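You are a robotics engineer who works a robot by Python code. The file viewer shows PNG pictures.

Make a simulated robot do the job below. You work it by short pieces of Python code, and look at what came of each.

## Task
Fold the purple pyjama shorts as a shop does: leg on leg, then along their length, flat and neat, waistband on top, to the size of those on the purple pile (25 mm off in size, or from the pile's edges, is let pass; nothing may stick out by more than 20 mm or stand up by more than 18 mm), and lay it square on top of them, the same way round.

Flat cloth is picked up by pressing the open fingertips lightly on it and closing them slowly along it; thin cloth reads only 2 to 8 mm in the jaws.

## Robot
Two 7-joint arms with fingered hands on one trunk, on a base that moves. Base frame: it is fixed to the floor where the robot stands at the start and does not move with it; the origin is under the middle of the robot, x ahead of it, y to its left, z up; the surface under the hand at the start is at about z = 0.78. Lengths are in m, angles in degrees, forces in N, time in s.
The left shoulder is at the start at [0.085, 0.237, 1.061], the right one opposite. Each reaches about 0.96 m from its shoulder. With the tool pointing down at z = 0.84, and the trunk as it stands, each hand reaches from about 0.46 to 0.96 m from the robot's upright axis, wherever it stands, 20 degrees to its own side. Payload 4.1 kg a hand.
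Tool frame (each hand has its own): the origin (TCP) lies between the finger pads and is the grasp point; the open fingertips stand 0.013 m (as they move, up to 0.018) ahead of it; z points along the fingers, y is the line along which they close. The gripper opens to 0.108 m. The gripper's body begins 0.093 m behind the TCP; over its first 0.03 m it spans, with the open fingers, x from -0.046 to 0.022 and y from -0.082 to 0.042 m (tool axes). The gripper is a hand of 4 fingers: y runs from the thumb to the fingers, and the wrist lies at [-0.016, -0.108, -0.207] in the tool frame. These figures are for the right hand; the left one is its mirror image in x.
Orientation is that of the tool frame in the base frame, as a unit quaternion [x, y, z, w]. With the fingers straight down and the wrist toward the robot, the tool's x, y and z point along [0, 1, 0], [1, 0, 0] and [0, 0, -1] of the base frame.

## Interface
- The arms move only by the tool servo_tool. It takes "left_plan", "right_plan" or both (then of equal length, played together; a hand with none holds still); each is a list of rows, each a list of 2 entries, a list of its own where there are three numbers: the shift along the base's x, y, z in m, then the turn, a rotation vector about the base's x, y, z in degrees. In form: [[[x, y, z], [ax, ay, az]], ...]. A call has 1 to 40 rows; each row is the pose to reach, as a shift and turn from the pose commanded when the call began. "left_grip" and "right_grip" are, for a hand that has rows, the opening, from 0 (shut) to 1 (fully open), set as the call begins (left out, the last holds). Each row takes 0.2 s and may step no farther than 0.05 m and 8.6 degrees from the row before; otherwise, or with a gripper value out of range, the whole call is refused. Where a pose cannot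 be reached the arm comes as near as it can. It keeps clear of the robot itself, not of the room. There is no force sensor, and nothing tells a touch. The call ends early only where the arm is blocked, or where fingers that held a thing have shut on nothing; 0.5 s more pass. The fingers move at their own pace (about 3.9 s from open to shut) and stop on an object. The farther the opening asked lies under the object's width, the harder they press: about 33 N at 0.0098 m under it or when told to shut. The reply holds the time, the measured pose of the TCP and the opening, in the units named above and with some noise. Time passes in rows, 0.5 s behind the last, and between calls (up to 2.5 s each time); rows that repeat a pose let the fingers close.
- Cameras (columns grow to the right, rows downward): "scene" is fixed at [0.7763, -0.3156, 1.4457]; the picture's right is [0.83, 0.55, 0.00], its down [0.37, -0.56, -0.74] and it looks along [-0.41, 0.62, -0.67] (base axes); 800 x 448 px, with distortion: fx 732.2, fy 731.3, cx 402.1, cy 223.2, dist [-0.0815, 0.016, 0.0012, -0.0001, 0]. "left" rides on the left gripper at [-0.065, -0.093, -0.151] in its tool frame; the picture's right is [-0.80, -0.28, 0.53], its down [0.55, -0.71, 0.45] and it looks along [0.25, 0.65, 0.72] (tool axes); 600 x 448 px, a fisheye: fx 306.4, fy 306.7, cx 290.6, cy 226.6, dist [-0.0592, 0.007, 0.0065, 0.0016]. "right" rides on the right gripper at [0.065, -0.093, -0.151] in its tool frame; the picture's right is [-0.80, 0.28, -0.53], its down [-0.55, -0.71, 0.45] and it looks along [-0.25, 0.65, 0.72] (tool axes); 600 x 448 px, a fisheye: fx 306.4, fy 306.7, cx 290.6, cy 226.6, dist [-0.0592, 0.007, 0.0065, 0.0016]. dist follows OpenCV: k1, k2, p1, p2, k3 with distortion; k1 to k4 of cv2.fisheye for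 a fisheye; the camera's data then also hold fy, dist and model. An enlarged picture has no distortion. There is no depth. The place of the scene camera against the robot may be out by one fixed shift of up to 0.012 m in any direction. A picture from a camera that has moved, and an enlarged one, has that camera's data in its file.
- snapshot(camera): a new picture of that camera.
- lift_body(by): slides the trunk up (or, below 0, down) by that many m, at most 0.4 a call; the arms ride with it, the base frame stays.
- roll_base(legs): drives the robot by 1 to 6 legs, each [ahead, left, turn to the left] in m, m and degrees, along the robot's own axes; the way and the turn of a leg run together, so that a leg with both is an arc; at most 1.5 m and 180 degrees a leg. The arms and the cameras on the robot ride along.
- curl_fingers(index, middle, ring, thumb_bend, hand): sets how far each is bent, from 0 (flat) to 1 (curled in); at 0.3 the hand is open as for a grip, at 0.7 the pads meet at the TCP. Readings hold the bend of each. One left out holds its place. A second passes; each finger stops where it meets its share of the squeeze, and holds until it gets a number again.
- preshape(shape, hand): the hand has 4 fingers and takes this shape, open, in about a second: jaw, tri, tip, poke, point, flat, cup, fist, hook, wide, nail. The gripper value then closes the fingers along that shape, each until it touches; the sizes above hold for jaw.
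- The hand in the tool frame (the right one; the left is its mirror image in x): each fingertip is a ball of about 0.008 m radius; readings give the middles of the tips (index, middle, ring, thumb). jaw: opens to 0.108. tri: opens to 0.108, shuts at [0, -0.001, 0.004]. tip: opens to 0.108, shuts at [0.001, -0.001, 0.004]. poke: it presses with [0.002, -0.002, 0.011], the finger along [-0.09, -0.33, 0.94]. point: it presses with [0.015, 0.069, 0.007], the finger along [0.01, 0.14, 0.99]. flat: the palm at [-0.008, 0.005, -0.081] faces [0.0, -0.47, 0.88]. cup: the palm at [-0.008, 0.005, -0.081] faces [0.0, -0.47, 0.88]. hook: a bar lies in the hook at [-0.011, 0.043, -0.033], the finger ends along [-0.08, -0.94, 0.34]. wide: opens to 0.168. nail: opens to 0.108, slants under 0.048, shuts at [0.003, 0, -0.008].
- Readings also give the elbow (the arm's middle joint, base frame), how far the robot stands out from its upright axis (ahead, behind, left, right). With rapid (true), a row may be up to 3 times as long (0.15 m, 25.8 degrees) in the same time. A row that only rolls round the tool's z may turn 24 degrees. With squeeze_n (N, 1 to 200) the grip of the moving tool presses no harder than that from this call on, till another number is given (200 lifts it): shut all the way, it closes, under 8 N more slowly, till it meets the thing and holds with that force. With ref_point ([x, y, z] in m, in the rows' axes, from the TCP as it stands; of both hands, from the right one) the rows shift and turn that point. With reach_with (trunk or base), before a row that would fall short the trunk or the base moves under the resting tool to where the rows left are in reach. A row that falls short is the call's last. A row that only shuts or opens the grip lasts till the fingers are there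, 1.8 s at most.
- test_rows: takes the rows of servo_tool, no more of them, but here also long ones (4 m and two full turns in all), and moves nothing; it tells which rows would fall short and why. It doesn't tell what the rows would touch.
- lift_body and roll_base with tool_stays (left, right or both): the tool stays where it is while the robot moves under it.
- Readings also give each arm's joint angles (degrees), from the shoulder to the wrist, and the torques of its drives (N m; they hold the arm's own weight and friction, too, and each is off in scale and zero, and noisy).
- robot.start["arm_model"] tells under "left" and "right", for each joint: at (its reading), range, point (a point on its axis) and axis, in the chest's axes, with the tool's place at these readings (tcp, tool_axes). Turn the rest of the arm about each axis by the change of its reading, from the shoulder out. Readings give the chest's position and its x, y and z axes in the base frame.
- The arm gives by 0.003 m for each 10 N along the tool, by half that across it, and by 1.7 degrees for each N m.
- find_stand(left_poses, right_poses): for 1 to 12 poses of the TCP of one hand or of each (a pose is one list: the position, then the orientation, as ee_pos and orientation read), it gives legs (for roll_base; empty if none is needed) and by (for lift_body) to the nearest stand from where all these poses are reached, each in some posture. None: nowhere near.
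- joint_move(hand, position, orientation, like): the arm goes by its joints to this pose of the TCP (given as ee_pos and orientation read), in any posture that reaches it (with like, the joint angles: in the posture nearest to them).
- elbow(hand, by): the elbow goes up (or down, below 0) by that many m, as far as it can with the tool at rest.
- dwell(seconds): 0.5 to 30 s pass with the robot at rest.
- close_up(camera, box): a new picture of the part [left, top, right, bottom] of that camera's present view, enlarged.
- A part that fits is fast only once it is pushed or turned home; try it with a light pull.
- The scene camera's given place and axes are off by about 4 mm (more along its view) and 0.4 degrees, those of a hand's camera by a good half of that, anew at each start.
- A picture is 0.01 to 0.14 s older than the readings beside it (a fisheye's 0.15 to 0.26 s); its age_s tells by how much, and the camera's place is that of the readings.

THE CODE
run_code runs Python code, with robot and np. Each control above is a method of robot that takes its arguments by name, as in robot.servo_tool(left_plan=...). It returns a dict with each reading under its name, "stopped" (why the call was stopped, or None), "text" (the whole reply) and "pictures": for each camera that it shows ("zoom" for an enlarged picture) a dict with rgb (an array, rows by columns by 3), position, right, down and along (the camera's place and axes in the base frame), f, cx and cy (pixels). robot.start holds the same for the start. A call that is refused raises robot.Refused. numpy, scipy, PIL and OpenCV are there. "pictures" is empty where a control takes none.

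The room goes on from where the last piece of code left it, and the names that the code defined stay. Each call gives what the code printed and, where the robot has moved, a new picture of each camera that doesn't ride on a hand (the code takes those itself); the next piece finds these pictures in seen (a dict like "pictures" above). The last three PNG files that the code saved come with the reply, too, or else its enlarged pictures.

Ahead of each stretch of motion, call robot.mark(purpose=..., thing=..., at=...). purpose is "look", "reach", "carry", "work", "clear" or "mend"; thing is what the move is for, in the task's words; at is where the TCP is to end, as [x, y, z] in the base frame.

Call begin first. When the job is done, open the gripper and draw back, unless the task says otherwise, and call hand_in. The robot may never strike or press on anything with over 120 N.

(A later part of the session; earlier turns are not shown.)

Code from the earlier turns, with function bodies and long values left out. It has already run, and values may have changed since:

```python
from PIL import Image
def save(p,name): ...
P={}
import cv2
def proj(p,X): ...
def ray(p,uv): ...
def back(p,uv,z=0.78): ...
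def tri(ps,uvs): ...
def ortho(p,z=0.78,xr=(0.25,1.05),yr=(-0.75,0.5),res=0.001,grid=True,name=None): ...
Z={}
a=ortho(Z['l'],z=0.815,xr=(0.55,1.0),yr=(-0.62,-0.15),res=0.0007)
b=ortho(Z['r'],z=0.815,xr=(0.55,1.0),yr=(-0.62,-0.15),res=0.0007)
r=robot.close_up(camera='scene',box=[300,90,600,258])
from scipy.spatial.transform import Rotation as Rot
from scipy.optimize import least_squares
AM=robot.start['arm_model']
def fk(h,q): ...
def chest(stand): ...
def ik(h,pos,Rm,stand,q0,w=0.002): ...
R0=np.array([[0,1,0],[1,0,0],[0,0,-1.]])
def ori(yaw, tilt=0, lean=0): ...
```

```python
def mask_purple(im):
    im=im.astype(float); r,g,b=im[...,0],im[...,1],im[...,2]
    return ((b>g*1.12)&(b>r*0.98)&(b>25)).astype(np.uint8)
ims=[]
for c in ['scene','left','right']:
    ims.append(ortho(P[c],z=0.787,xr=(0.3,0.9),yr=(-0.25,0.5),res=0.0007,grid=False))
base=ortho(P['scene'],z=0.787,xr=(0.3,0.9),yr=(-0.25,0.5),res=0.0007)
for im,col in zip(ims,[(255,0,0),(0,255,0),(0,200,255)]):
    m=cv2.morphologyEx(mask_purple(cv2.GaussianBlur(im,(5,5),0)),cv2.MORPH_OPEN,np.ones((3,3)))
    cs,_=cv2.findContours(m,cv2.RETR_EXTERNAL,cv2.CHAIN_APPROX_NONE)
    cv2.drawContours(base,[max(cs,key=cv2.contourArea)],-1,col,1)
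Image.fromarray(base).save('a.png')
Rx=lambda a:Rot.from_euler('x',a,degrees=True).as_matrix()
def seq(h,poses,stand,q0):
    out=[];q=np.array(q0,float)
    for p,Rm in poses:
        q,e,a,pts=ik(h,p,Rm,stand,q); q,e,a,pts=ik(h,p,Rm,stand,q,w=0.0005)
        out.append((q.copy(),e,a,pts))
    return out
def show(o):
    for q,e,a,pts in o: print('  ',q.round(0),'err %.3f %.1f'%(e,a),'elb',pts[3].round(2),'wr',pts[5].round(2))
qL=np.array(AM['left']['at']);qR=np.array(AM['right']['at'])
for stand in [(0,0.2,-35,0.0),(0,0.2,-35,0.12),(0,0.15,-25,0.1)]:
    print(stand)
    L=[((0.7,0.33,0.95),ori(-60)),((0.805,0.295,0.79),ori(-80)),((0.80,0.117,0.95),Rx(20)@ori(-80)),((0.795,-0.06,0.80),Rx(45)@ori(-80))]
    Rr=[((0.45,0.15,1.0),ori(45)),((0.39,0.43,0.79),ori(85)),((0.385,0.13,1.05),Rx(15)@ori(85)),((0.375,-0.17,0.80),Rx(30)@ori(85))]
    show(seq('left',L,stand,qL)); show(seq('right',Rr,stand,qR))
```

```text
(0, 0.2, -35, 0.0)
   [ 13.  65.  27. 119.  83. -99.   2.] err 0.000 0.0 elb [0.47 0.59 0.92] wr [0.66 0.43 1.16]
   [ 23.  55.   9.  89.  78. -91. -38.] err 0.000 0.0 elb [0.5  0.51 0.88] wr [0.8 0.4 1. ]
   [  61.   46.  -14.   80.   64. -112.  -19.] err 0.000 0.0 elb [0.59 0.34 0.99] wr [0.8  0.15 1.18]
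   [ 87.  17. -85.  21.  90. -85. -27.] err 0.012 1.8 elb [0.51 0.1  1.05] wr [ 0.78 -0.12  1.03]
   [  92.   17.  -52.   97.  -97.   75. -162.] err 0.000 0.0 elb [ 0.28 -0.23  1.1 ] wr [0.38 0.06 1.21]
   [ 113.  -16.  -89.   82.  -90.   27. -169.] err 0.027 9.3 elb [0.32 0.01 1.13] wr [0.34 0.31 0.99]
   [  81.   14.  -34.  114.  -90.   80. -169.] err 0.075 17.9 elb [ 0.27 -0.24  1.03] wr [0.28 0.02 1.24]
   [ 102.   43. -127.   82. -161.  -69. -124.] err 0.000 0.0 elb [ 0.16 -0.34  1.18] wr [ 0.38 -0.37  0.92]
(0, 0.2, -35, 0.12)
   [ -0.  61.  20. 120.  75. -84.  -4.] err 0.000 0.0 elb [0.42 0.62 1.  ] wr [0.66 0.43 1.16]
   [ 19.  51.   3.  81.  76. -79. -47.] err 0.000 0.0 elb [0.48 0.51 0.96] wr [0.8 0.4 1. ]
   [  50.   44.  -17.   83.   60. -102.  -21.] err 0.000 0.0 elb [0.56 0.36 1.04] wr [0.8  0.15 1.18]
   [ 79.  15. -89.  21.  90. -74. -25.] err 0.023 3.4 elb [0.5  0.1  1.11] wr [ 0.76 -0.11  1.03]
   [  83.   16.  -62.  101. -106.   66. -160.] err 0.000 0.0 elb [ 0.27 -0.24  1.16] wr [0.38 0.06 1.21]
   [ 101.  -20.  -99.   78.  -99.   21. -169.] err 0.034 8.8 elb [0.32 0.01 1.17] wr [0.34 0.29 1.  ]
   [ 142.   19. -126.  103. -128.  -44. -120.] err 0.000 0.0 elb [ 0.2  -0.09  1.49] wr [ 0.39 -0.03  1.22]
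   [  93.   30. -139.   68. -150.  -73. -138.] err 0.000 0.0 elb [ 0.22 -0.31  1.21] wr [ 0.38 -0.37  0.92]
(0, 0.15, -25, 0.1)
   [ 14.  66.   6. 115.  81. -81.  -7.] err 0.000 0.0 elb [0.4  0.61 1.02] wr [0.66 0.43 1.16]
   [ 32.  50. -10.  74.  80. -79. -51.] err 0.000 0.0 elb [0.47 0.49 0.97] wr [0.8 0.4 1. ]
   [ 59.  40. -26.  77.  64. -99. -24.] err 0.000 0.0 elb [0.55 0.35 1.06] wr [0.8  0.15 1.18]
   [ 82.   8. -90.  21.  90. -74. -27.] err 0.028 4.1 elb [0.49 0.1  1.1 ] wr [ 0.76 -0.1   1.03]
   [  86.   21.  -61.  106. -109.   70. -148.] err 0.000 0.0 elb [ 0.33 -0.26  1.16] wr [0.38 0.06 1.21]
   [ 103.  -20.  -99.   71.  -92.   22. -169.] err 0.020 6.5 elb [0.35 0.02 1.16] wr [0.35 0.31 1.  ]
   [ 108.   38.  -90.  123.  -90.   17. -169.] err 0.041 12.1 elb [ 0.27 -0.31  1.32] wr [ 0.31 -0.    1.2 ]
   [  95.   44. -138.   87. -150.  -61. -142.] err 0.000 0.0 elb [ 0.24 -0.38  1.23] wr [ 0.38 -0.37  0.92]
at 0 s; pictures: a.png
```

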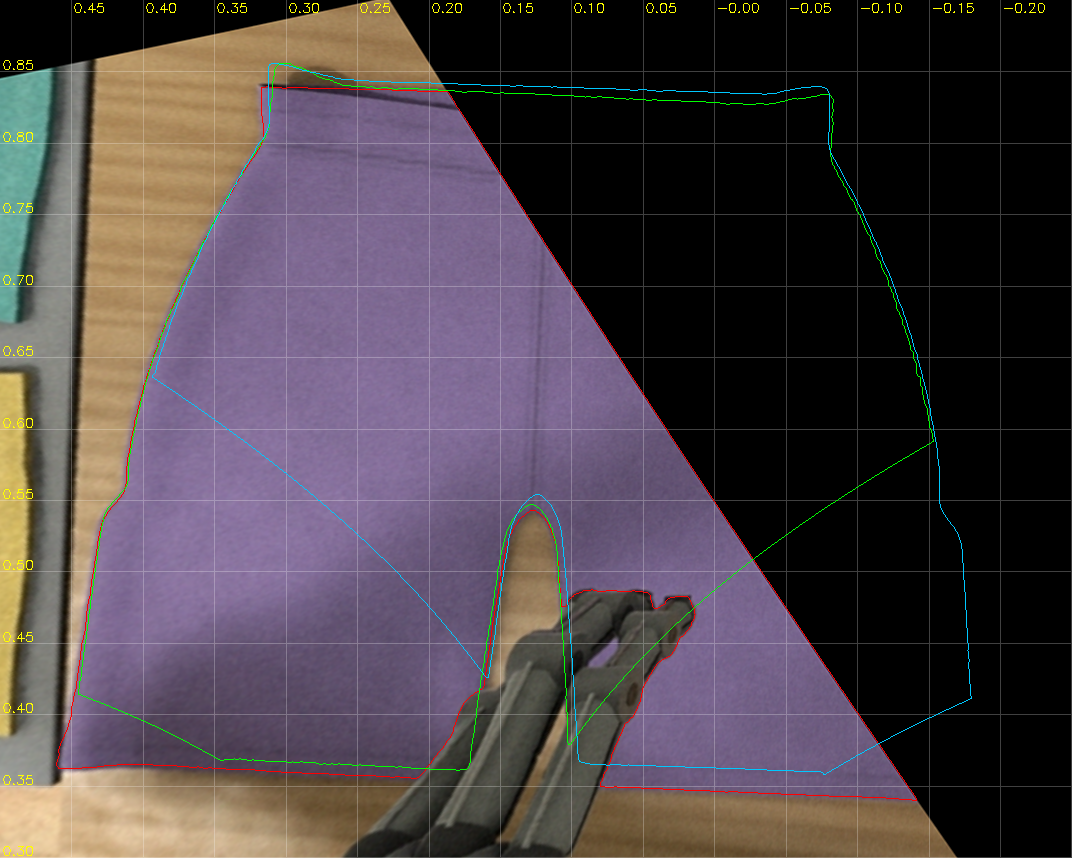

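```python
import itertools,time
Ry=lambda a:Rot.from_euler('y',a,degrees=True).as_matrix()
Rzf=lambda a:Rot.from_euler('z',a,degrees=True).as_matrix()
def segd(a,b,c,d):
    s=np.linspace(0,1,9)[:,None]; A=a+(b-a)*s; B=c+(d-c)*s
    return np.linalg.norm(A[:,None]-B[None],axis=2).min()
def armd(pl,tl,pr,tr):
    SL=[(pl[1],pl[3]),(pl[3],pl[5]),(pl[5],np.array(tl))];SR=[(pr[1],pr[3]),(pr[3],pr[5]),(pr[5],np.array(tr))]
    return min(segd(*a,*b) for a in SL for b in SR)
def margin(h,q):
    rg=np.array(AM[h]['range']); return np.minimum(q-rg[:,0],rg[:,1]-q).min()
def fold1(th):
    # th 0..180
    c,s=np.cos(np.radians(th)),np.sin(np.radians(th)); u=th/180
    pf=np.array([0.795-0.005*(1-c),0.118+0.175*c,0.79+0.15*s]); pn=np.array([0.395-0.01*(1-c),0.13+0.295*c,0.79+0.27*s])
    return pf,pn,u
res=[]
t0=time.time()
for name in ['LfarRnear','RfarLnear']:
  for hd in ([-25,-15,-5] if name[0]=='L' else [0,10,20]):
    for yb in [0.05,0.15,0.25]:
      for dz in [0.0,0.12]:
        st=(0,yb,hd,dz); PL=[];PR=[]
        for th in [0,45,90,135,180]:
            pf,pn,u=fold1(th)
            if name[0]=='L':
                PL.append((pf,Rx(25*u)@Ry(-10-15*u)@ori(-90+10*u))); PR.append((pn,Rx(15*u)@ori(80)))
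            else:
                PR.append((pf,Rx(15*u)@Ry(-10*u)@ori(75))); PL.append((pn,Rx(15*u)@ori(-85)))
        oL=seq('left',[((0.6,0.4,0.95),ori(-45))]+PL,st,qL)[1:];oR=seq('right',[((0.55,0.1,0.95),ori(45))]+PR,st,qR)[1:]
        print(name,st,'eL',[round(o[1]*1000+o[2]) for o in oL],'eR',[round(o[1]*1000+o[2]) for o in oR],'d',[round(armd(a[3],pl[0],b[3],pr[0]),2) for a,b,pl,pr in zip(oL,oR,PL,PR)])
print(time.time()-t0)
```

```text
LfarRnear (0, 0.05, -25, 0.0) eL [0, 0, 0, 0, 0] eR [57, 22, 27, 78, 0] d [np.float64(0.03), np.float64(0.03), np.float64(0.16), np.float64(0.31), np.float64(0.37)]
LfarRnear (0, 0.05, -25, 0.12) eL [0, 0, 0, 0, 0] eR [91, 16, 22, 0, 0] d [np.float64(0.11), np.float64(0.03), np.float64(0.16), np.float64(0.31), np.float64(0.37)]
LfarRnear (0, 0.15, -25, 0.0) eL [0, 0, 0, 0, 0] eR [17, 19, 45, 122, 0] d [np.float64(0.08), np.float64(0.07), np.float64(0.22), np.float64(0.34), np.float64(0.38)]
LfarRnear (0, 0.15, -25, 0.12) eL [0, 0, 0, 0, 0] eR [20, 13, 40, 0, 0] d [np.float64(0.12), np.float64(0.1), np.float64(0.23), np.float64(0.34), np.float64(0.39)]
LfarRnear (0, 0.25, -25, 0.0) eL [0, 0, 0, 0, 0] eR [12, 26, 72, 166, 2] d [np.float64(0.15), np.float64(0.14), np.float64(0.29), np.float64(0.35), np.float64(0.39)]
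LfarRnear (0, 0.25, -25, 0.12) eL [0, 0, 0, 0, 0] eR [9, 18, 0, 0, 0] d [np.float64(0.19), np.float64(0.17), np.float64(0.3), np.float64(0.36), np.float64(0.39)]
LfarRnear (0, 0.05, -15, 0.0) eL [0, 0, 0, 0, 0] eR [16, 7, 9, 65, 0] d [np.float64(0.04), np.float64(0.04), np.float64(0.18), np.float64(0.32), np.float64(0.37)]
LfarRnear (0, 0.05, -15, 0.12) eL [0, 0, 0, 0, 0] eR [38, 2, 7, 0, 0] d [np.float64(0.1), np.float64(0.06), np.float64(0.18), np.float64(0.32), np.float64(0.37)]
LfarRnear (0, 0.15, -15, 0.0) eL [0, 0, 0, 0, 0] eR [2, 3, 25, 101, 0] d [np.float64(0.11), np.float64(0.1), np.float64(0.25), np.float64(0.34), np.float64(0.39)]
LfarRnear (0, 0.15, -15, 0.12) eL [0, 0, 0, 0, 0] eR [3, 0, 27, 0, 0] d [np.float64(0.14), np.float64(0.13), np.float64(0.25), np.float64(0.34), np.float64(0.39)]
LfarRnear (0, 0.25, -15, 0.0) eL [0, 0, 0, 0, 5] eR [0, 10, 47, 148, 262] d [np.float64(0.18), np.float64(0.17), np.float64(0.3), np.float64(0.35), np.float64(0.33)]
LfarRnear (0, 0.25, -15, 0.12) eL [0, 0, 0, 0, 22] eR [0, 4, 59, 39, 0] d [np.float64(0.21), np.float64(0.19), np.float64(0.3), np.float64(0.35), np.float64(0.39)]
LfarRnear (0, 0.05, -5, 0.0) eL [0, 0, 0, 0, 0] eR [0, 0, 0, 46, 0] d [np.float64(0.06), np.float64(0.05), np.float64(0.2), np.float64(0.32), np.float64(0.37)]
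LfarRnear (0, 0.05, -5, 0.12) eL [0, 0, 0, 0, 0] eR [4, 0, 0, 0, 0] d [np.float64(0.09), np.float64(0.09), np.float64(0.2), np.float64(0.32), np.float64(0.38)]
LfarRnear (0, 0.15, -5, 0.0) eL [0, 0, 0, 0, 0] eR [0, 0, 4, 82, 201] d [np.float64(0.12), np.float64(0.11), np.float64(0.25), np.float64(0.33), np.float64(0.35)]
LfarRnear (0, 0.15, -5, 0.12) eL [0, 0, 0, 0, 7] eR [0, 0, 14, 31, 0] d [np.float64(0.15), np.float64(0.15), np.float64(0.26), np.float64(0.33), np.float64(0.38)]
LfarRnear (0, 0.25, -5, 0.0) eL [0, 0, 0, 11, 38] eR [0, 0, 24, 135, 257] d [np.float64(0.18), np.float64(0.17), np.float64(0.27), np.float64(0.32), np.float64(0.33)]
LfarRnear (0, 0.25, -5, 0.12) eL [0, 0, 0, 15, 56] eR [0, 0, 51, 177, 12] d [np.float64(0.2), np.float64(0.19), np.float64(0.27), np.float64(0.32), np.float64(0.38)]
RfarLnear (0, 0.05, 0, 0.0) eL [0, 0, 0, 0, 0] eR [107, 97, 91, 0, 0] d [np.float64(0.37), np.float64(0.32), np.float64(0.25), np.float64(0.16), np.float64(0.16)]
RfarLnear (0, 0.05, 0, 0.12) eL [0, 7, 29, 0, 0] eR [113, 93, 82, 0, 0] d [np.float64(0.37), np.float64(0.33), np.float64(0.27), np.float64(0.17), np.float64(0.18)]
RfarLnear (0, 0.15, 0, 0.0) eL [2, 14, 0, 0, 0] eR [98, 95, 98, 0, 0] d [np.float64(0.36), np.float64(0.31), np.float64(0.24), np.float64(0.11), np.float64(0.12)]
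RfarLnear (0, 0.15, 0, 0.12) eL [0, 32, 3, 0, 0] eR [99, 88, 0, 0, 0] d [np.float64(0.37), np.float64(0.32), np.float64(0.25), np.float64(0.12), np.float64(0.14)]
RfarLnear (0, 0.25, 0, 0.0) eL [24, 18, 0, 0, 0] eR [96, 99, 0, 0, 0] d [np.float64(0.35), np.float64(0.29), np.float64(0.18), np.float64(0.05), np.float64(0.08)]
RfarLnear (0, 0.25, 0, 0.12) eL [0, 34, 0, 0, 17] eR [93, 0, 0, 0, 4] d [np.float64(0.36), np.float64(0.34), np.float64(0.2), np.float64(0.06), np.float64(0.07)]
RfarLnear (0, 0.05, 10, 0.0) eL [0, 0, 0, 0, 0] eR [89, 82, 81, 0, 0] d [np.float64(0.38), np.float64(0.33), np.float64(0.27), np.float64(0.17), np.float64(0.16)]
RfarLnear (0, 0.05, 10, 0.12) eL [0, 0, 0, 0, 0] eR [92, 76, 70, 0, 0] d [np.float64(0.38), np.float64(0.34), np.float64(0.29), np.float64(0.18), np.float64(0.2)]
RfarLnear (0, 0.15, 10, 0.0) eL [0, 0, 0, 0, 0] eR [83, 83, 90, 0, 0] d [np.float64(0.38), np.float64(0.32), np.float64(0.25), np.float64(0.12), np.float64(0.13)]
RfarLnear (0, 0.15, 10, 0.12) eL [0, 5, 0, 0, 0] eR [81, 74, 0, 0, 0] d [np.float64(0.38), np.float64(0.34), np.float64(0.26), np.float64(0.13), np.float64(0.17)]
RfarLnear (0, 0.25, 10, 0.0) eL [0, 0, 0, 0, 36] eR [83, 90, 2, 0, 0] d [np.float64(0.37), np.float64(0.3), np.float64(0.19), np.float64(0.06), np.float64(0.1)]
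RfarLnear (0, 0.25, 10, 0.12) eL [0, 2, 0, 0, 68] eR [0, 0, 0, 0, 0] d [np.float64(0.42), np.float64(0.38), np.float64(0.21), np.float64(0.07), np.float64(0.14)]
RfarLnear (0, 0.05, 20, 0.0) eL [0, 0, 0, 0, 0] eR [73, 70, 74, 0, 0] d [np.float64(0.39), np.float64(0.35), np.float64(0.28), np.float64(0.17), np.float64(0.16)]
RfarLnear (0, 0.05, 20, 0.12) eL [0, 0, 0, 0, 0] eR [74, 63, 61, 0, 0] d [np.float64(0.39), np.float64(0.36), np.float64(0.3), np.float64(0.18), np.float64(0.21)]
RfarLnear (0, 0.15, 20, 0.0) eL [0, 0, 0, 0, 6] eR [71, 75, 85, 11, 0] d [np.float64(0.39), np.float64(0.33), np.float64(0.26), np.float64(0.11), np.float64(0.12)]
RfarLnear (0, 0.15, 20, 0.12) eL [0, 0, 0, 0, 41] eR [68, 64, 0, 0, 0] d [np.float64(0.39), np.float64(0.35), np.float64(0.26), np.float64(0.12), np.float64(0.19)]
RfarLnear (0, 0.25, 20, 0.0) eL [0, 0, 0, 0, 82] eR [74, 83, 29, 19, 0] d [np.float64(0.38), np.float64(0.31), np.float64(0.17), np.float64(0.04), np.float64(0.09)]
RfarLnear (0, 0.25, 20, 0.12) eL [0, 0, 0, 0, 120] eR [0, 0, 0, 0, 0] d [np.float64(0.42), np.float64(0.37), np.float64(0.2), np.float64(0.07), np.float64(0.17)]
14.815554141998291
at 0 s; pictures: none, as the robot has not moved
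```

```python
from scipy.spatial.transform import Slerp
S=robot.snapshot(camera='scene')
print([k for k in S.keys()])
def pose_of(r,h): return np.array(r[h+'_ee_pos'],float), Rot.from_quat(r[h+'_orientation']).as_matrix()
CMD={h:pose_of(robot.start,h) for h in('left','right')}
def rows_from(poses,start):
    p0,R0_=start
    return [[[float(v) for v in np.round(np.array(p)-p0,5)],[float(v) for v in np.round(Rot.from_matrix(Rm@R0_.T).as_rotvec(degrees=True),3)]] for p,Rm in poses]
def to_cur(poses,stand,cur=(0,0,0,0)):
    # poses as they would stand to the robot at 'stand', expressed for the robot at 'cur'
    A=Rzf(cur[2]-stand[2]); out=[]
    for p,Rm in poses:
        q=A@(np.array(p)-np.array([stand[0],stand[1],stand[3]]))+np.array([cur[0],cur[1],cur[3]])
        out.append((q,A@Rm))
    return out
def foldposes(ths):
    PL=[];PR=[]
    for th in ths:
        pf,pn,u=fold1(th)
        PL.append((pf,Rx(25*u)@Ry(-8-17*u)@ori(-90+10*u))); PR.append((pn,Rx(15*u)@ori(80-25*min(1,u*2))))
    return PL,PR
for st in [(0,0.16,-10,0.1),(0,0.2,-12,0.1)]:
    PL,PR=foldposes(range(0,181,20))
    PL=[((0.75,0.32,0.95),ori(-60))]+PL; PR=[((0.45,0.3,1.0),ori(60))]+PR
    oL=seq('left',PL,st,qL);oR=seq('right',PR,st,qR); show(oL);show(oR)
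    print([round(float(armd(a[3],pl[0],b[3],pr[0])),2) for a,b,pl,pr in zip(oL,oR,PL,PR)])
    r=robot.test_rows(left_plan=rows_from(to_cur(PL,st),CMD['left']),right_plan=rows_from(to_cur(PR,st),CMD['right']))
    print(st,r['text'])
```

```text
['stopped', 'text', 'taken', 'pictures']
   [ 48.  50. -24.  94.  76. -80. -13.] err 0.000 0.0 elb [0.43 0.58 1.03] wr [0.71 0.42 1.16]
   [ 50.  37. -29.  65.  82. -75. -64.] err 0.000 0.0 elb [0.45 0.5  0.99] wr [0.78 0.4  1.  ]
   [ 52.  39. -30.  73.  78. -77. -56.] err 0.000 0.0 elb [0.46 0.51 1.01] wr [0.77 0.38 1.05]
   [ 55.  39. -32.  78.  75. -79. -48.] err 0.000 0.0 elb [0.47 0.5  1.02] wr [0.76 0.34 1.1 ]
   [ 59.  36. -34.  80.  70. -80. -41.] err 0.000 0.0 elb [0.48 0.47 1.04] wr [0.75 0.28 1.14]
   [ 63.  31. -38.  79.  65. -81. -36.] err 0.000 0.0 elb [0.49 0.43 1.05] wr [0.74 0.22 1.16]
   [ 67.  25. -42.  75.  60. -79. -32.] err 0.000 0.0 elb [0.5  0.38 1.06] wr [0.73 0.15 1.16]
   [ 70.  18. -47.  68.  55. -76. -29.] err 0.000 0.0 elb [0.5  0.32 1.06] wr [0.72 0.08 1.14]
   [ 72.  11. -51.  58.  51. -71. -29.] err 0.000 0.0 elb [0.49 0.28 1.06] wr [0.71 0.02 1.11]
   [ 73.   4. -55.  47.  48. -65. -29.] err 0.000 0.0 elb [0.47 0.23 1.05] wr [ 0.7  -0.02  1.06]
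   [ 73.  -3. -60.  35.  47. -57. -30.] err 0.000 0.0 elb [0.45 0.2  1.04] wr [ 0.7  -0.04  1.01]
   [  87.   17.  -62.  100. -109.   69. -150.] err 0.000 0.0 elb [ 0.43 -0.13  1.16] wr [0.41 0.2  1.21]
   [  80.   -3.  -85.   78. -110.   43. -169.] err 0.000 0.0 elb [ 0.41 -0.01  1.07] wr [0.39 0.32 1.  ]
   [  87.    3.  -77.   89. -111.   50. -156.] err 0.000 0.0 elb [ 0.43 -0.03  1.13] wr [0.38 0.29 1.09]
   [  91.   12.  -71.  102. -110.   56. -146.] err 0.000 0.0 elb [ 0.44 -0.09  1.18] wr [0.37 0.24 1.16]
   [  92.   25.  -65.  114. -106.   60. -140.] err 0.000 0.0 elb [ 0.42 -0.17  1.21] wr [0.36 0.16 1.22]
   [  89.   42.  -60.  124. -100.   61. -140.] err 0.000 0.0 elb [ 0.38 -0.27  1.22] wr [0.34 0.06 1.25]
   [  79.   60.  -56.  131.  -92.   57. -151.] err 0.000 0.0 elb [ 0.3  -0.38  1.21] wr [ 0.33 -0.05  1.25]
   [  48.   62.  -27.  132.  -90.   69. -169.] err 0.008 1.7 elb [ 0.22 -0.42  1.08] wr [ 0.32 -0.14  1.21]
   [ 130.   74. -144.  135. -161.   -7.  -95.] err 0.016 1.5 elb [ 0.19 -0.37  1.4 ] wr [ 0.33 -0.22  1.13]
   [ 115.   79. -144.  126. -161.  -14. -109.] err 0.003 0.4 elb [ 0.19 -0.41  1.34] wr [ 0.33 -0.29  1.06]
   [  91.   78. -130.  117. -160.  -16. -120.] err 0.000 0.0 elb [ 0.2  -0.43  1.26] wr [ 0.33 -0.31  0.96]
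[0.25, 0.15, 0.14, 0.14, 0.17, 0.23, 0.3, 0.33, 0.35, 0.37, 0.39]
(0, 0.16, -10, 0.1) right hand would fall short: row 8, 9, 10, 11 (row 8: joint 7 at its end (1 is at the shoulder); short by 0.007 m and 0.0 degrees; another posture of the arm reaches the last pose; with reach_with the robot looks for a place from which the rows are in reach)
left fingertips at the last pose, as now bent (base frame): [[0.822, -0.132, 0.663], [0.839, -0.13, 0.671], [0.854, -0.129, 0.682], [0.797, -0.023, 0.714]]
right fingertips at the last pose, as now bent (base frame): [[0.442, -0.198, 0.701], [0.46, -0.204, 0.699], [0.476, -0.213, 0.7], [0.405, -0.312, 0.675]]
   [ 48.  50. -26.  96.  74. -79.  -8.] err 0.000 0.0 elb [0.44 0.6  1.03] wr [0.71 0.42 1.16]
   [ 49.  37. -31.  68.  80. -73. -60.] err 0.000 0.0 elb [0.46 0.52 0.99] wr [0.78 0.4  1.  ]
   [ 51.  39. -31.  75.  77. -75. -52.] err 0.000 0.0 elb [0.47 0.53 1.01] wr [0.77 0.38 1.05]
   [ 55.  39. -33.  79.  73. -77. -44.] err 0.000 0.0 elb [0.48 0.52 1.02] wr [0.76 0.34 1.1 ]
   [ 60.  35. -36.  81.  69. -79. -38.] err 0.000 0.0 elb [0.49 0.49 1.04] wr [0.75 0.28 1.14]
   [ 65.  30. -39.  78.  64. -80. -33.] err 0.000 0.0 elb [0.5  0.44 1.05] wr [0.74 0.22 1.16]
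   [ 69.  24. -44.  73.  59. -78. -29.] err 0.000 0.0 elb [0.51 0.39 1.06] wr [0.73 0.15 1.16]
   [ 72.  16. -48.  64.  55. -75. -28.] err 0.000 0.0 elb [0.5  0.33 1.07] wr [0.72 0.08 1.14]
   [ 75.   8. -53.  52.  52. -69. -28.] err 0.000 0.0 elb [0.49 0.28 1.07] wr [0.71 0.02 1.11]
   [ 77.  -0. -57.  37.  51. -61. -30.] err 0.000 0.0 elb [0.46 0.22 1.07] wr [ 0.7  -0.02  1.06]
   [ 85.  -7. -99.  21.  90. -45. -30.] err 0.003 0.3 elb [0.43 0.18 1.08] wr [ 0.69 -0.03  1.01]
   [  85.   21.  -61.  103. -107.   69. -153.] err 0.000 0.0 elb [ 0.42 -0.13  1.16] wr [0.41 0.2  1.21]
   [  80.    0.  -86.   83. -109.   42. -169.] err 0.000 0.0 elb [ 0.41 -0.01  1.08] wr [0.39 0.32 1.  ]
   [  87.    6.  -79.   94. -110.   49. -156.] err 0.000 0.0 elb [ 0.42 -0.03  1.13] wr [0.38 0.29 1.09]
   [  91.   17.  -72.  106. -108.   54. -148.] err 0.000 0.0 elb [ 0.42 -0.09  1.18] wr [0.37 0.24 1.16]
   [  92.   30.  -67.  116. -103.   57. -144.] err 0.000 0.0 elb [ 0.4  -0.17  1.22] wr [0.36 0.16 1.22]
   [  88.   47.  -62.  125.  -96.   57. -146.] err 0.000 0.0 elb [ 0.35 -0.27  1.23] wr [0.34 0.06 1.25]
   [  78.   66.  -57.  130.  -86.   53. -161.] err 0.000 0.0 elb [ 0.25 -0.37  1.21] wr [ 0.33 -0.05  1.25]
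   [  46.   61.  -22.  132.  -90.   74. -169.] err 0.024 5.2 elb [ 0.19 -0.39  1.07] wr [ 0.31 -0.12  1.22]
   [ 127.   75. -144.  129. -161.  -13.  -99.] err 0.029 3.1 elb [ 0.17 -0.34  1.39] wr [ 0.33 -0.22  1.12]
   [ 113.   78. -144.  120. -161.  -21. -111.] err 0.012 1.7 elb [ 0.17 -0.37  1.33] wr [ 0.33 -0.29  1.05]
   [  94.   76. -135.  111. -160.  -24. -120.] err 0.000 0.0 elb [ 0.19 -0.39  1.26] wr [ 0.33 -0.31  0.96]
[0.26, 0.18, 0.16, 0.17, 0.19, 0.25, 0.31, 0.33, 0.35, 0.37, 0.39]
(0, 0.2, -12, 0.1) left hand would fall short: row 11 (row 11: the arm is stretched; short by 0.008 m and 1.0 degrees; the last pose is in reach with the trunk moved by -0.05 m; with reach_with the robot looks for a place from which the rows are in reach)
right hand would fall short: row 8, 9, 10, 11 (row 8: joint 7 at its end (1 is at the shoulder); short by 0.044 m and 1.0 degrees; another posture of the arm reaches the last pose; with reach_with the robot looks for a place from which the rows are in reach)
left fingertips at the last pose, as now bent (base frame): [[0.835, -0.142, 0.663], [0.852, -0.14, 0.671], [0.866, -0.138, 0.682], [0.806, -0.034, 0.714]]
right fingertips at the last pose, as now bent (base frame): [[0.457, -0.221, 0.701], [0.475, -0.227, 0.699], [0.492, -0.235, 0.7], [0.424, -0.337, 0.675]]
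at 0 s; pictures: scene
```

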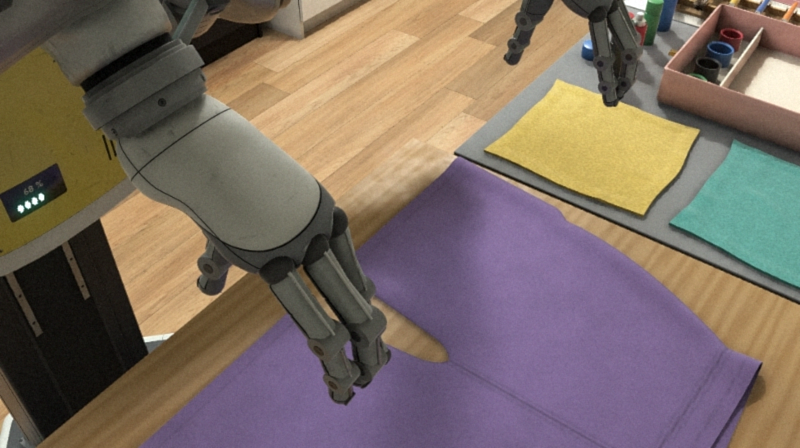

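```python
def foldposes(ths):
    PL=[];PR=[]
    for th in ths:
        pf,pn,u=fold1(th)
        PL.append((pf,Rx(25*u)@Ry(-5-17*u)@ori(-90+10*u))); PR.append((pn,Rx(20*u)@ori(85-5*u)))
    return PL,PR
qRf=np.array([85,15,-60,100,70,-69,25.])
for st in [(0,0.16,-12,0.08)]:
    PL,PR=foldposes(range(0,181,20))
    PL=[((0.75,0.32,0.95),ori(-60))]+PL; PR=[((0.42,0.38,0.95),ori(75))]+PR
    oL=seq('left',PL,st,qL);oR=seq('right',PR,st,qRf); show(oR)
    print([round(float(armd(a[3],pl[0],b[3],pr[0])),2) for a,b,pl,pr in zip(oL,oR,PL,PR)])
    print('second pinch')
    a=seq('left',[((0.565,0.085,0.79),ori(0)),((0.6,0.085,1.12),ori(0))],st,oL[-1][0]); b=seq('right',[((0.5,-0.15,0.9),ori(40)),((0.555,-0.12,0.79),ori(0)),((0.59,-0.12,1.12),ori(0))],st,oR[-1][0]); show(a);show(b)
for st in [(0,-0.05,-30,0.15),(0,-0.08,-30,0.1),(0,-0.05,-35,0.1)]:
    print('lay',st)
    for nm,q0 in (('flip',b[-1][0]),('same',qR)):
        Rr=[((0.66,-0.3,1.14),ori(-60)),((0.66,-0.47,1.11),Rx(-10)@ori(-75)),((0.66,-0.36,0.98),Rx(-25)@ori(-80)),((0.66,-0.245,0.85),Rx(-35)@ori(-80))]
        print(nm); oR2=seq('right',Rr,st,q0); show(oR2)
    L=[((0.83,-0.2,1.14),ori(-60)),((0.86,-0.47,1.11),Rx(-20)@Ry(-20)@ori(-75)),((0.86,-0.36,0.98),Rx(-25)@Ry(-15)@ori(-80)),((0.86,-0.245,0.85),Rx(-35)@Ry(-10)@ori(-80))]
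    print('left'); oL2=seq('left',L,st,a[-1][0]); show(oL2)
    print([round(float(armd(a_[3],pl[0],b_[3],pr[0])),2) for a_,b_,pl,pr in zip(oL2,oR2,L,Rr)])
```

```text
[ 82.   3. -68. 110.  61. -69.  35.] err 0.000 0.0 elb [ 0.42 -0.06  1.08] wr [0.41 0.27 1.16]
   [ 71.  -5. -84.  98.  53. -55.  23.] err 0.000 0.0 elb [ 0.39 -0.03  1.  ] wr [0.4  0.32 1.  ]
   [ 77.   0. -75. 107.  58. -60.  26.] err 0.000 0.0 elb [ 0.41 -0.05  1.04] wr [0.4  0.29 1.08]
   [ 80.   9. -67. 118.  64. -64.  29.] err 0.000 0.0 elb [ 0.42 -0.1   1.08] wr [0.4  0.23 1.16]
   [ 80.  21. -58. 129.  73. -66.  28.] err 0.000 0.0 elb [ 0.41 -0.18  1.11] wr [0.39 0.14 1.22]
   [ 76.  36. -49. 138.  85. -66.  23.] err 0.000 0.0 elb [ 0.37 -0.28  1.11] wr [0.39 0.04 1.24]
   [  50.   12.   -8.  141.   91. -112.   12.] err 0.003 0.4 elb [ 0.34 -0.18  0.92] wr [ 0.39 -0.07  1.24]
   [ 40.  35.  -3. 141. 103. -97.  -1.] err 0.002 0.4 elb [ 0.25 -0.33  0.92] wr [ 0.38 -0.17  1.2 ]
   [  25.   38.    6.  137.  106. -100.  -18.] err 0.000 0.0 elb [ 0.16 -0.34  0.88] wr [ 0.38 -0.26  1.13]
   [  14.   36.    8.  130.  103. -101.  -35.] err 0.000 0.0 elb [ 0.09 -0.33  0.85] wr [ 0.37 -0.31  1.05]
   [   7.   33.    5.  121.   96. -100.  -50.] err 0.000 0.0 elb [ 0.05 -0.31  0.82] wr [ 0.37 -0.34  0.95]
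[0.19, 0.15, 0.13, 0.14, 0.16, 0.22, 0.3, 0.33, 0.36, 0.38, 0.39]
second pinch
   [  21.   -6.  -32.  109.  -22. -103.   42.] err 0.000 0.0 elb [0.26 0.28 0.79] wr [0.46 0.1  1.  ]
   [  63.  -20.    3.   98.  -36. -112.   14.] err 0.071 10.5 elb [0.38 0.13 0.98] wr [0.52 0.1  1.28]
   [  28.   27.   -6.  129.   56. -107.   -2.] err 0.000 0.0 elb [ 0.2  -0.28  0.85] wr [ 0.43 -0.23  1.11]
   [ 22.  15. -22. 117.  11. -95.  23.] err 0.000 0.0 elb [ 0.18 -0.2   0.8 ] wr [ 0.45 -0.14  1.  ]
   [  67.   41.  -26.  117.   58. -112.   52.] err 0.000 0.0 elb [ 0.34 -0.33  1.08] wr [ 0.48 -0.14  1.33]
lay (0, -0.05, -30, 0.15)
flip
   [  94.   10.  -61.   74.   52. -112.  101.] err 0.000 0.0 elb [ 0.33 -0.41  1.25] wr [ 0.59 -0.21  1.35]
   [  90.   18.  -69.   68.   44. -110.  101.] err 0.000 0.0 elb [ 0.31 -0.47  1.23] wr [ 0.62 -0.34  1.3 ]
   [  89.    0.  -92.   59.   46. -112.  122.] err 0.000 0.0 elb [ 0.34 -0.36  1.18] wr [ 0.63 -0.18  1.12]
   [  81.  -20. -109.   41.   48. -108.  129.] err 0.029 4.3 elb [ 0.32 -0.24  1.1 ] wr [ 0.59 -0.06  0.98]
same
   [ 103.   13.  -65.   53. -122.  101.  -96.] err 0.000 0.0 elb [ 0.32 -0.41  1.31] wr [ 0.59 -0.21  1.35]
   [ 100.   20.  -72.   49. -130.  100.  -94.] err 0.000 0.0 elb [ 0.31 -0.46  1.3 ] wr [ 0.62 -0.34  1.3 ]
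   [  95.   -2.  -82.   40. -141.  106.  -77.] err 0.000 0.0 elb [ 0.35 -0.34  1.21] wr [ 0.63 -0.18  1.12]
   [  83.  -20.  -80.   29. -161.  106.  -72.] err 0.034 5.0 elb [ 0.33 -0.24  1.12] wr [ 0.58 -0.07  0.98]
left
   [  74.   12.   28.   67.   10. -109.  -30.] err 0.000 0.0 elb [ 0.52 -0.08  1.14] wr [ 0.79 -0.1   1.35]
   [ 82.   3.  21.  34.  20. -55. -42.] err 0.000 0.0 elb [ 0.49 -0.14  1.18] wr [ 0.78 -0.3   1.25]
   [ 62.   4.  28.  57.  32. -68. -57.] err 0.000 0.0 elb [ 0.48 -0.09  1.05] wr [ 0.8  -0.18  1.11]
   [ 50.  10.  39.  53.  51. -73. -76.] err 0.000 0.0 elb [ 0.48 -0.01  0.99] wr [ 0.82 -0.04  0.95]
[0.16, 0.13, 0.07, 0.05]
lay (0, -0.08, -30, 0.1)
flip
   [ 102.    9.  -63.   70.   59. -112.  102.] err 0.000 0.0 elb [ 0.33 -0.41  1.24] wr [ 0.59 -0.21  1.35]
   [  97.   18.  -71.   67.   51. -112.  103.] err 0.000 0.0 elb [ 0.31 -0.48  1.23] wr [ 0.62 -0.34  1.3 ]
   [  99.   -1.  -96.   61.   59. -112.  125.] err 0.000 0.0 elb [ 0.35 -0.37  1.18] wr [ 0.63 -0.18  1.12]
   [  88.  -20. -105.   45.   51. -112.  129.] err 0.029 4.3 elb [ 0.33 -0.27  1.08] wr [ 0.59 -0.07  0.98]
same
   [ 109.   10.  -63.   47. -120.  103.  -98.] err 0.000 0.0 elb [ 0.32 -0.4   1.29] wr [ 0.59 -0.21  1.35]
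   [ 105.   18.  -71.   46. -128.  103.  -96.] err 0.000 0.0 elb [ 0.31 -0.46  1.28] wr [ 0.62 -0.34  1.3 ]
   [ 100.   -3.  -81.   40. -138.  109.  -79.] err 0.000 0.0 elb [ 0.35 -0.35  1.2 ] wr [ 0.63 -0.18  1.12]
   [  87.  -20.  -76.   32. -161.  111.  -74.] err 0.034 5.0 elb [ 0.33 -0.26  1.09] wr [ 0.58 -0.07  0.98]
left
   [  73.   22.   16.   70.   28. -112.  -20.] err 0.000 0.0 elb [ 0.55 -0.05  1.11] wr [ 0.79 -0.1   1.35]
   [ 79.   8.   8.  46.  29. -63. -33.] err 0.000 0.0 elb [ 0.51 -0.15  1.12] wr [ 0.78 -0.3   1.25]
   [ 58.  11.  15.  66.  41. -71. -46.] err 0.000 0.0 elb [ 0.5  -0.07  0.99] wr [ 0.8  -0.18  1.11]
   [ 45.  15.  28.  64.  59. -74. -64.] err 0.000 0.0 elb [ 0.48 -0.    0.92] wr [ 0.82 -0.04  0.95]
[0.18, 0.14, 0.09, 0.08]
lay (0, -0.05, -35, 0.1)
flip
   [ 100.    1.  -54.   61.   47. -112.   92.] err 0.000 0.0 elb [ 0.32 -0.37  1.22] wr [ 0.59 -0.21  1.35]
   [  95.    9.  -63.   55.   40. -109.   92.] err 0.000 0.0 elb [ 0.3  -0.43  1.2 ] wr [ 0.62 -0.34  1.3 ]
   [  92.   -7.  -84.   50.   39. -112.  112.] err 0.000 0.0 elb [ 0.32 -0.34  1.14] wr [ 0.63 -0.18  1.12]
   [  88.  -20. -105.   48.   49. -109.  128.] err 0.037 5.4 elb [ 0.31 -0.26  1.09] wr [ 0.58 -0.07  0.98]
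same
   [ 111.    6.  -63.   40. -121.   99. -104.] err 0.000 0.0 elb [ 0.3  -0.37  1.29] wr [ 0.59 -0.21  1.35]
   [ 106.   12.  -71.   36. -129.   98. -102.] err 0.000 0.0 elb [ 0.29 -0.42  1.27] wr [ 0.62 -0.34  1.3 ]
   [ 102.   -8.  -80.   32. -139.  103.  -84.] err 0.000 0.0 elb [ 0.33 -0.31  1.19] wr [ 0.63 -0.18  1.12]
   [  88.  -20.  -77.   35. -161.  109.  -75.] err 0.041 6.1 elb [ 0.32 -0.26  1.1 ] wr [ 0.57 -0.07  0.98]
left
   [  70.   28.   13.   74.   32. -112.  -15.] err 0.000 0.0 elb [ 0.57 -0.03  1.1 ] wr [ 0.79 -0.1   1.35]
   [ 77.  13.   4.  48.  31. -62. -29.] err 0.000 0.0 elb [ 0.52 -0.13  1.11] wr [ 0.78 -0.3   1.25]
   [ 55.  16.  11.  69.  44. -69. -41.] err 0.000 0.0 elb [ 0.51 -0.05  0.98] wr [ 0.8  -0.18  1.11]
   [ 40.  19.  25.  69.  63. -70. -60.] err 0.000 0.0 elb [0.49 0.02 0.91] wr [ 0.82 -0.04  0.95]
[0.19, 0.14, 0.1, 0.1]
at 0 s; pictures: none, as the robot has not moved
```

```python
st=(0,0.17,-12,0.10)
c,Rz_=chest(st)
for tgt,yaw in [((0.41,0.38,0.93),75),((0.5,0.1,1.05),30)]:
    q1,e,a,pts=ik('right',tgt,ori(yaw),st,np.array([85,15,-60,100,70,-69,25.]))
    path=np.array([Rz_@fk('right',qR+(q1-qR)*s)[0]+c for s in np.linspace(0,1,11)])
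    d=path[-1]-path[0]; d/=np.linalg.norm(d)
    print(q1.round(0),e, np.linalg.norm(np.cross(path-path[0],d),axis=1).round(2)); print(path.round(2).tolist())
# lay-down with milder yaw
qa=np.array([70,30,0,70,40,-70,-20.]); qb=np.array([80,20,-50,90,55,-95,70.])
for st2 in [(0,0.0,-25,0.12),(0,-0.04,-25,0.12),(0,0.0,-32,0.12)]:
    print('lay',st2)
    Rr=[((0.66,-0.3,1.14),ori(-35,20)),((0.66,-0.48,1.11),ori(-50,35)),((0.66,-0.36,0.98),ori(-50,35)),((0.66,-0.245,0.85),ori(-50,30))]
    L=[((0.83,-0.2,1.14),ori(-50,20)),((0.85,-0.48,1.11),ori(-65,45)),((0.85,-0.36,0.98),ori(-65,40)),((0.85,-0.245,0.85),ori(-65,30))]
    oR2=seq('right',Rr,st2,qb); show(oR2); oL2=seq('left',L,st2,qa); show(oL2)
    print([round(float(armd(a_[3],pl[0],b_[3],pr[0])),2) for a_,b_,pl,pr in zip(oL2,oR2,L,Rr)])
```

```text
[ 77.   4. -72. 113.  56. -68.  36.] 7.654954942117457e-06 [0.   0.05 0.14 0.23 0.3  0.33 0.32 0.28 0.21 0.12 0.  ]
[[0.52, -0.04, 1.19], [0.47, 0.08, 1.17], [0.42, 0.19, 1.2], [0.38, 0.26, 1.25], [0.38, 0.3, 1.31], [0.43, 0.33, 1.34], [0.49, 0.35, 1.32], [0.53, 0.38, 1.25], [0.54, 0.4, 1.14], [0.49, 0.4, 1.02], [0.41, 0.38, 0.93]]
[ 75.  39. -54. 134.  62. -89.  62.] 1.62736613927455e-05 [0.   0.09 0.2  0.3  0.35 0.36 0.33 0.27 0.2  0.1  0.  ]
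[[0.52, -0.04, 1.19], [0.47, 0.07, 1.19], [0.41, 0.16, 1.24], [0.37, 0.21, 1.32], [0.38, 0.22, 1.39], [0.43, 0.21, 1.44], [0.5, 0.19, 1.42], [0.56, 0.17, 1.35], [0.58, 0.15, 1.25], [0.56, 0.13, 1.14], [0.5, 0.1, 1.05]]
lay (0, 0.0, -25, 0.12)
   [  82.   27.  -59.  100.   29. -103.   83.] err 0.000 0.0 elb [ 0.31 -0.46  1.17] wr [ 0.51 -0.21  1.3 ]
   [ 74.  39. -66.  97.  11. -96.  89.] err 0.000 0.0 elb [ 0.25 -0.53  1.14] wr [ 0.51 -0.33  1.22]
   [  68.   25.  -75.   93.    1. -103.   99.] err 0.000 0.0 elb [ 0.28 -0.46  1.06] wr [ 0.51 -0.21  1.09]
   [  62.    8.  -82.   78.   -1. -102.  108.] err 0.000 0.0 elb [ 0.3  -0.36  1.  ] wr [ 0.52 -0.1   0.98]
   [ 64.  19.  -3.  82.  32. -84.   1.] err 0.000 0.0 elb [0.53 0.07 1.06] wr [ 0.73 -0.06  1.3 ]
   [ 88.   8. -31.  21.  91. -23. -42.] err 0.007 0.6 elb [ 0.49 -0.06  1.19] wr [ 0.76 -0.27  1.18]
   [ 85.  13. -71.   5. 161. -35. -79.] err 0.025 2.5 elb [ 0.51 -0.03  1.16] wr [ 0.8  -0.17  1.07]
   [ 76.  18. -74.   5. 161. -42. -82.] err 0.031 3.5 elb [0.52 0.02 1.1 ] wr [ 0.82 -0.07  0.97]
[0.2, 0.18, 0.17, 0.16]
lay (0, -0.04, -25, 0.12)
   [  84.   23.  -60.  100.   29. -106.   85.] err 0.000 0.0 elb [ 0.32 -0.47  1.17] wr [ 0.51 -0.21  1.3 ]
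   [  76.   36.  -68.   98.   11. -100.   91.] err 0.000 0.0 elb [ 0.27 -0.55  1.15] wr [ 0.51 -0.33  1.22]
   [  70.   21.  -77.   93.    3. -107.  102.] err 0.000 0.0 elb [ 0.3  -0.47  1.07] wr [ 0.51 -0.21  1.09]
   [  64.    4.  -84.   76.    2. -104.  111.] err 0.000 0.0 elb [ 0.31 -0.37  1.  ] wr [ 0.52 -0.1   0.98]
   [ 61.  22.  -1.  87.  35. -87.   0.] err 0.000 0.0 elb [0.53 0.06 1.05] wr [ 0.73 -0.06  1.3 ]
   [ 77.   5.  -2.  40.  52. -36. -32.] err 0.000 0.0 elb [ 0.49 -0.08  1.12] wr [ 0.77 -0.27  1.18]
   [ 55.  10.  -2.  63.  51. -46. -32.] err 0.000 0.0 elb [0.48 0.   0.99] wr [ 0.77 -0.16  1.07]
   [ 44.  16.  -2.  66.  56. -52. -39.] err 0.000 0.0 elb [0.47 0.07 0.94] wr [ 0.78 -0.06  0.98]
[0.2, 0.18, 0.18, 0.15]
lay (0, 0.0, -32, 0.12)
   [ 86.  19. -61.  93.  29. -98.  82.] err 0.000 0.0 elb [ 0.29 -0.44  1.18] wr [ 0.51 -0.21  1.3 ]
   [ 79.  30. -69.  89.  11. -92.  89.] err 0.000 0.0 elb [ 0.23 -0.51  1.15] wr [ 0.51 -0.33  1.22]
   [ 72.  16. -78.  86.   2. -99. 100.] err 0.000 0.0 elb [ 0.27 -0.44  1.07] wr [ 0.51 -0.21  1.09]
   [ 66.  -0. -85.  71.   1. -97. 108.] err 0.000 0.0 elb [ 0.28 -0.34  1.01] wr [ 0.52 -0.1   0.98]
   [ 58.  25.   3.  89.  32. -89.   2.] err 0.000 0.0 elb [0.54 0.06 1.04] wr [ 0.73 -0.06  1.3 ]
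   [ 74.   9.  -1.  44.  47. -36. -27.] err 0.000 0.0 elb [ 0.5  -0.07  1.1 ] wr [ 0.77 -0.27  1.18]
   [ 52.  13.   0.  67.  48. -45. -28.] err 0.000 0.0 elb [0.49 0.01 0.98] wr [ 0.77 -0.16  1.07]
   [ 40.  19.   1.  70.  53. -51. -35.] err 0.000 0.0 elb [0.48 0.09 0.92] wr [ 0.78 -0.06  0.98]
[0.2, 0.18, 0.18, 0.16]
at 0 s; pictures: none, as the robot has not moved
```

```python
LAST={}
def upd(r,sync=False):
    LAST.clear(); LAST.update(r)
    if sync:
        for h in('left','right'): CMD[h]=pose_of(r,h)
def rep(r,hands=('left','right')):
    print('t',r.get('clock'),'stopped',r['stopped'],'base',r.get('robot x, y, heading'),'chest',r.get('chest position'))
    for h in hands:
        p,Rm=pose_of(r,h)
        print(' ',h,p,'d',((p-CMD[h][0])*1000).round(1),'dang %.1f'%np.degrees(Rot.from_matrix(Rm@CMD[h][1].T).magnitude()),'w',r[h+'_width'],'bend',r[h+'_bend'],'q',r[h+'_joint angles'],'elb',r[h+'_elbow'])
def tips(r,h):
    p,Rm=pose_of(r,h); return p+np.array(r[h+'_fingertips'])@Rm.T
from scipy.interpolate import PchipInterpolator
def densify(ways,n,ease=True):
    # ways: dict hand -> list of poses (after the present commanded one); equal numbers of way points
    out={}
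    K=len(next(iter(ways.values())))
    seg=np.zeros(K)
    for h,W in ways.items():
        A=[CMD[h]]+list(W)
        for i in range(K):
            seg[i]=max(seg[i],np.linalg.norm(np.array(A[i+1][0])-np.array(A[i][0]))/0.05,np.degrees(Rot.from_matrix(A[i+1][1]@A[i][1].T).magnitude())/8.6,1e-3)
    t=np.r_[0,np.cumsum(seg)]; T=t[-1]
    if n is None: n=max(2,int(np.ceil(T*1.45)))
    u=np.arange(1,n+1)/n
    if ease: u=0.5*u+0.5*(3*u**2-2*u**3)
    for h,W in ways.items():
        A=[CMD[h]]+list(W)
        pp=PchipInterpolator(t,np.array([a[0] for a in A],float))(u*T)
        RR=Slerp(t,Rot.from_matrix([a[1] for a in A]))(np.clip(u*T,0,T)).as_matrix()
        out[h]=list(zip(pp,RR))
    return out
def play(paths,test=False,**kw):
    args={h+'_plan':rows_from(Pp,CMD[h]) for h,Pp in paths.items()}
    if test: return robot.test_rows(**args)
    r=robot.servo_tool(**args,**kw)
    for h,Pp in paths.items(): CMD[h]=(np.array(Pp[-1][0],float),Pp[-1][1])
    upd(r)
    return r
def go(n=None,test=False,ease=True,L=None,R=None,**kw):
    ways={}
    if L is not None: ways['left']=L
    if R is not None: ways['right']=R
    return play(densify(ways,n,ease),test=test,**kw)
robot.mark(purpose='reach',thing='purple pyjama shorts',at=[0.812,0.28,0.87])
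r=robot.roll_base(legs=[[-0.018,0.16,-12]]); upd(r,True); rep(r); print(r['text'][:300])
r=robot.lift_body(by=0.10); upd(r,True); rep(r)
PA={c:robot.snapshot(camera=c)['pictures'][c] for c in('left','right')}
t=go(L=[((0.72,0.33,1.0),ori(-55)),((0.81,0.285,0.88),ori(-90))],test=True); print(t['text'])
save(PA['left'],'l.png');save(PA['right'],'r.png')
```

```text
t 1.8 stopped None base [0.0026, 0.1625, -12.3] chest [0.0029, 0.1591, 1.0546]
  left [0.6005 0.3877 1.0323] d [0. 0. 0.] dang 0.0 w 0.1075 bend [0.3, 0.3, 0.3, 0.3] q [45.0, 76.0, -8.4, 133.0, 76.1, -100.5, 56.1] elb [0.367, 0.675, 1.042]
  right [ 0.5186 -0.0566  1.0884] d [0. 0. 0.] dang 0.0 w 0.1079 bend [0.3, 0.3, 0.3, 0.3] q [96.3, 56.6, -50.8, 106.5, -102.5, 101.0, -112.7] elb [0.297, -0.347, 1.196]
clock: 1.8
left_ee_pos: [0.6005, 0.3877, 1.0323]
left_orientation: [0.779, 0.627, -0.001, 0.001]
left_width: 0.1075
left_shape: jaw
left_bend: [0.3, 0.3, 0.3, 0.3]
left_fingertips: [[-0.0097, 0.062, 0.0038], [0.0095, 0.0613, 0.0043], [0.028, 0.0623, -0.0007], [0.0072, -0.061, 0.0014]]
left_joint ang
t 3.6 stopped None base [0.0026, 0.1626, -12.3] chest [0.0036, 0.1583, 1.1551]
  left [0.6009 0.3871 1.1319] d [0. 0. 0.] dang 0.0 w 0.1075 bend [0.3, 0.3, 0.3, 0.3] q [44.7, 76.1, -8.3, 133.1, 76.0, -100.3, 56.0] elb [0.367, 0.676, 1.142]
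  right [ 0.5191 -0.0578  1.1877] d [0. 0. 0.] dang 0.0 w 0.1079 bend [0.3, 0.3, 0.3, 0.3] q [96.2, 56.7, -50.9, 106.7, -102.5, 100.8, -112.6] elb [0.297, -0.348, 1.296]
every row is in reach
left fingertips at the last pose, as now bent (base frame): [[0.799, 0.223, 0.878], [0.818, 0.222, 0.878], [0.836, 0.222, 0.882], [0.815, 0.345, 0.88]]
at 4 s; pictures: scene, l.png, r.png
```

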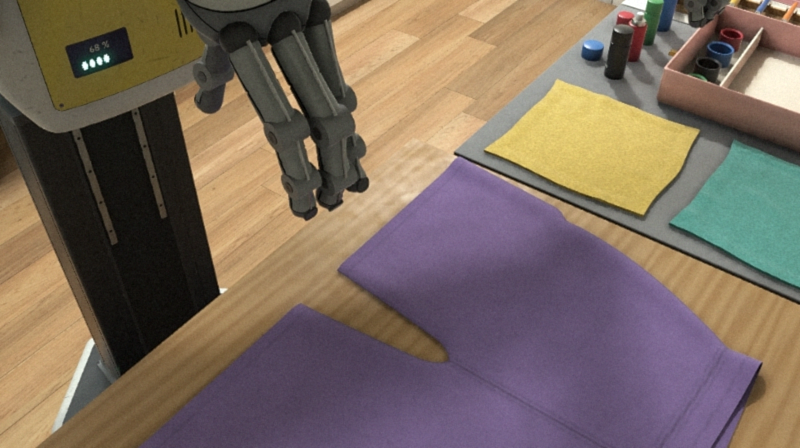

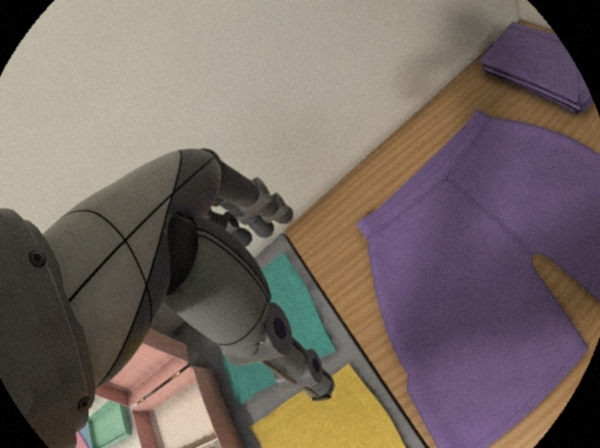

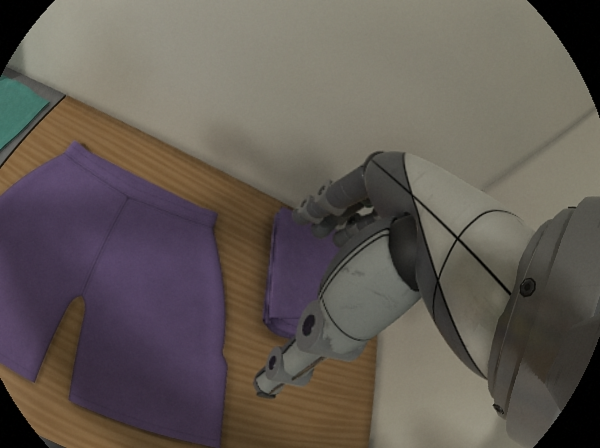

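```python
PA['scene']=robot.snapshot(camera='scene')['pictures']['scene']
Z['l3']=robot.close_up(camera='left',box=[475,5,600,130])['pictures']['zoom']
Z['r3']=robot.close_up(camera='right',box=[240,190,400,350])['pictures']['zoom']
br=lambda a,g=1.5:np.clip(a*float(g),0,255).astype(np.uint8)
Image.fromarray(np.hstack([br(Z['l3']['rgb']),br(Z['r3']['rgb'])])).save('z1.png')
def outline(pics,z=0.787,xr=(0.3,0.9),yr=(-0.25,0.5),res=0.0007,bi=0,name='a.png'):
    base=ortho(pics[bi],z=z,xr=xr,yr=yr,res=res)
    for p,col in zip(pics,[(255,0,0),(0,255,0),(0,200,255),(255,255,0),(255,128,0)]):
        im=ortho(p,z=z,xr=xr,yr=yr,res=res,grid=False)
        m=cv2.morphologyEx(mask_purple(cv2.GaussianBlur(im,(5,5),0)),cv2.MORPH_OPEN,np.ones((3,3)))
        cs,_=cv2.findContours(m,cv2.RETR_EXTERNAL,cv2.CHAIN_APPROX_NONE)
        if cs: cv2.drawContours(base,[max(cs,key=cv2.contourArea)],-1,col,1)
    Image.fromarray(base).save(name)
outline([PA['scene'],PA['left'],PA['right']])
```

```text
at 4 s; pictures: z1.png, a.png
```

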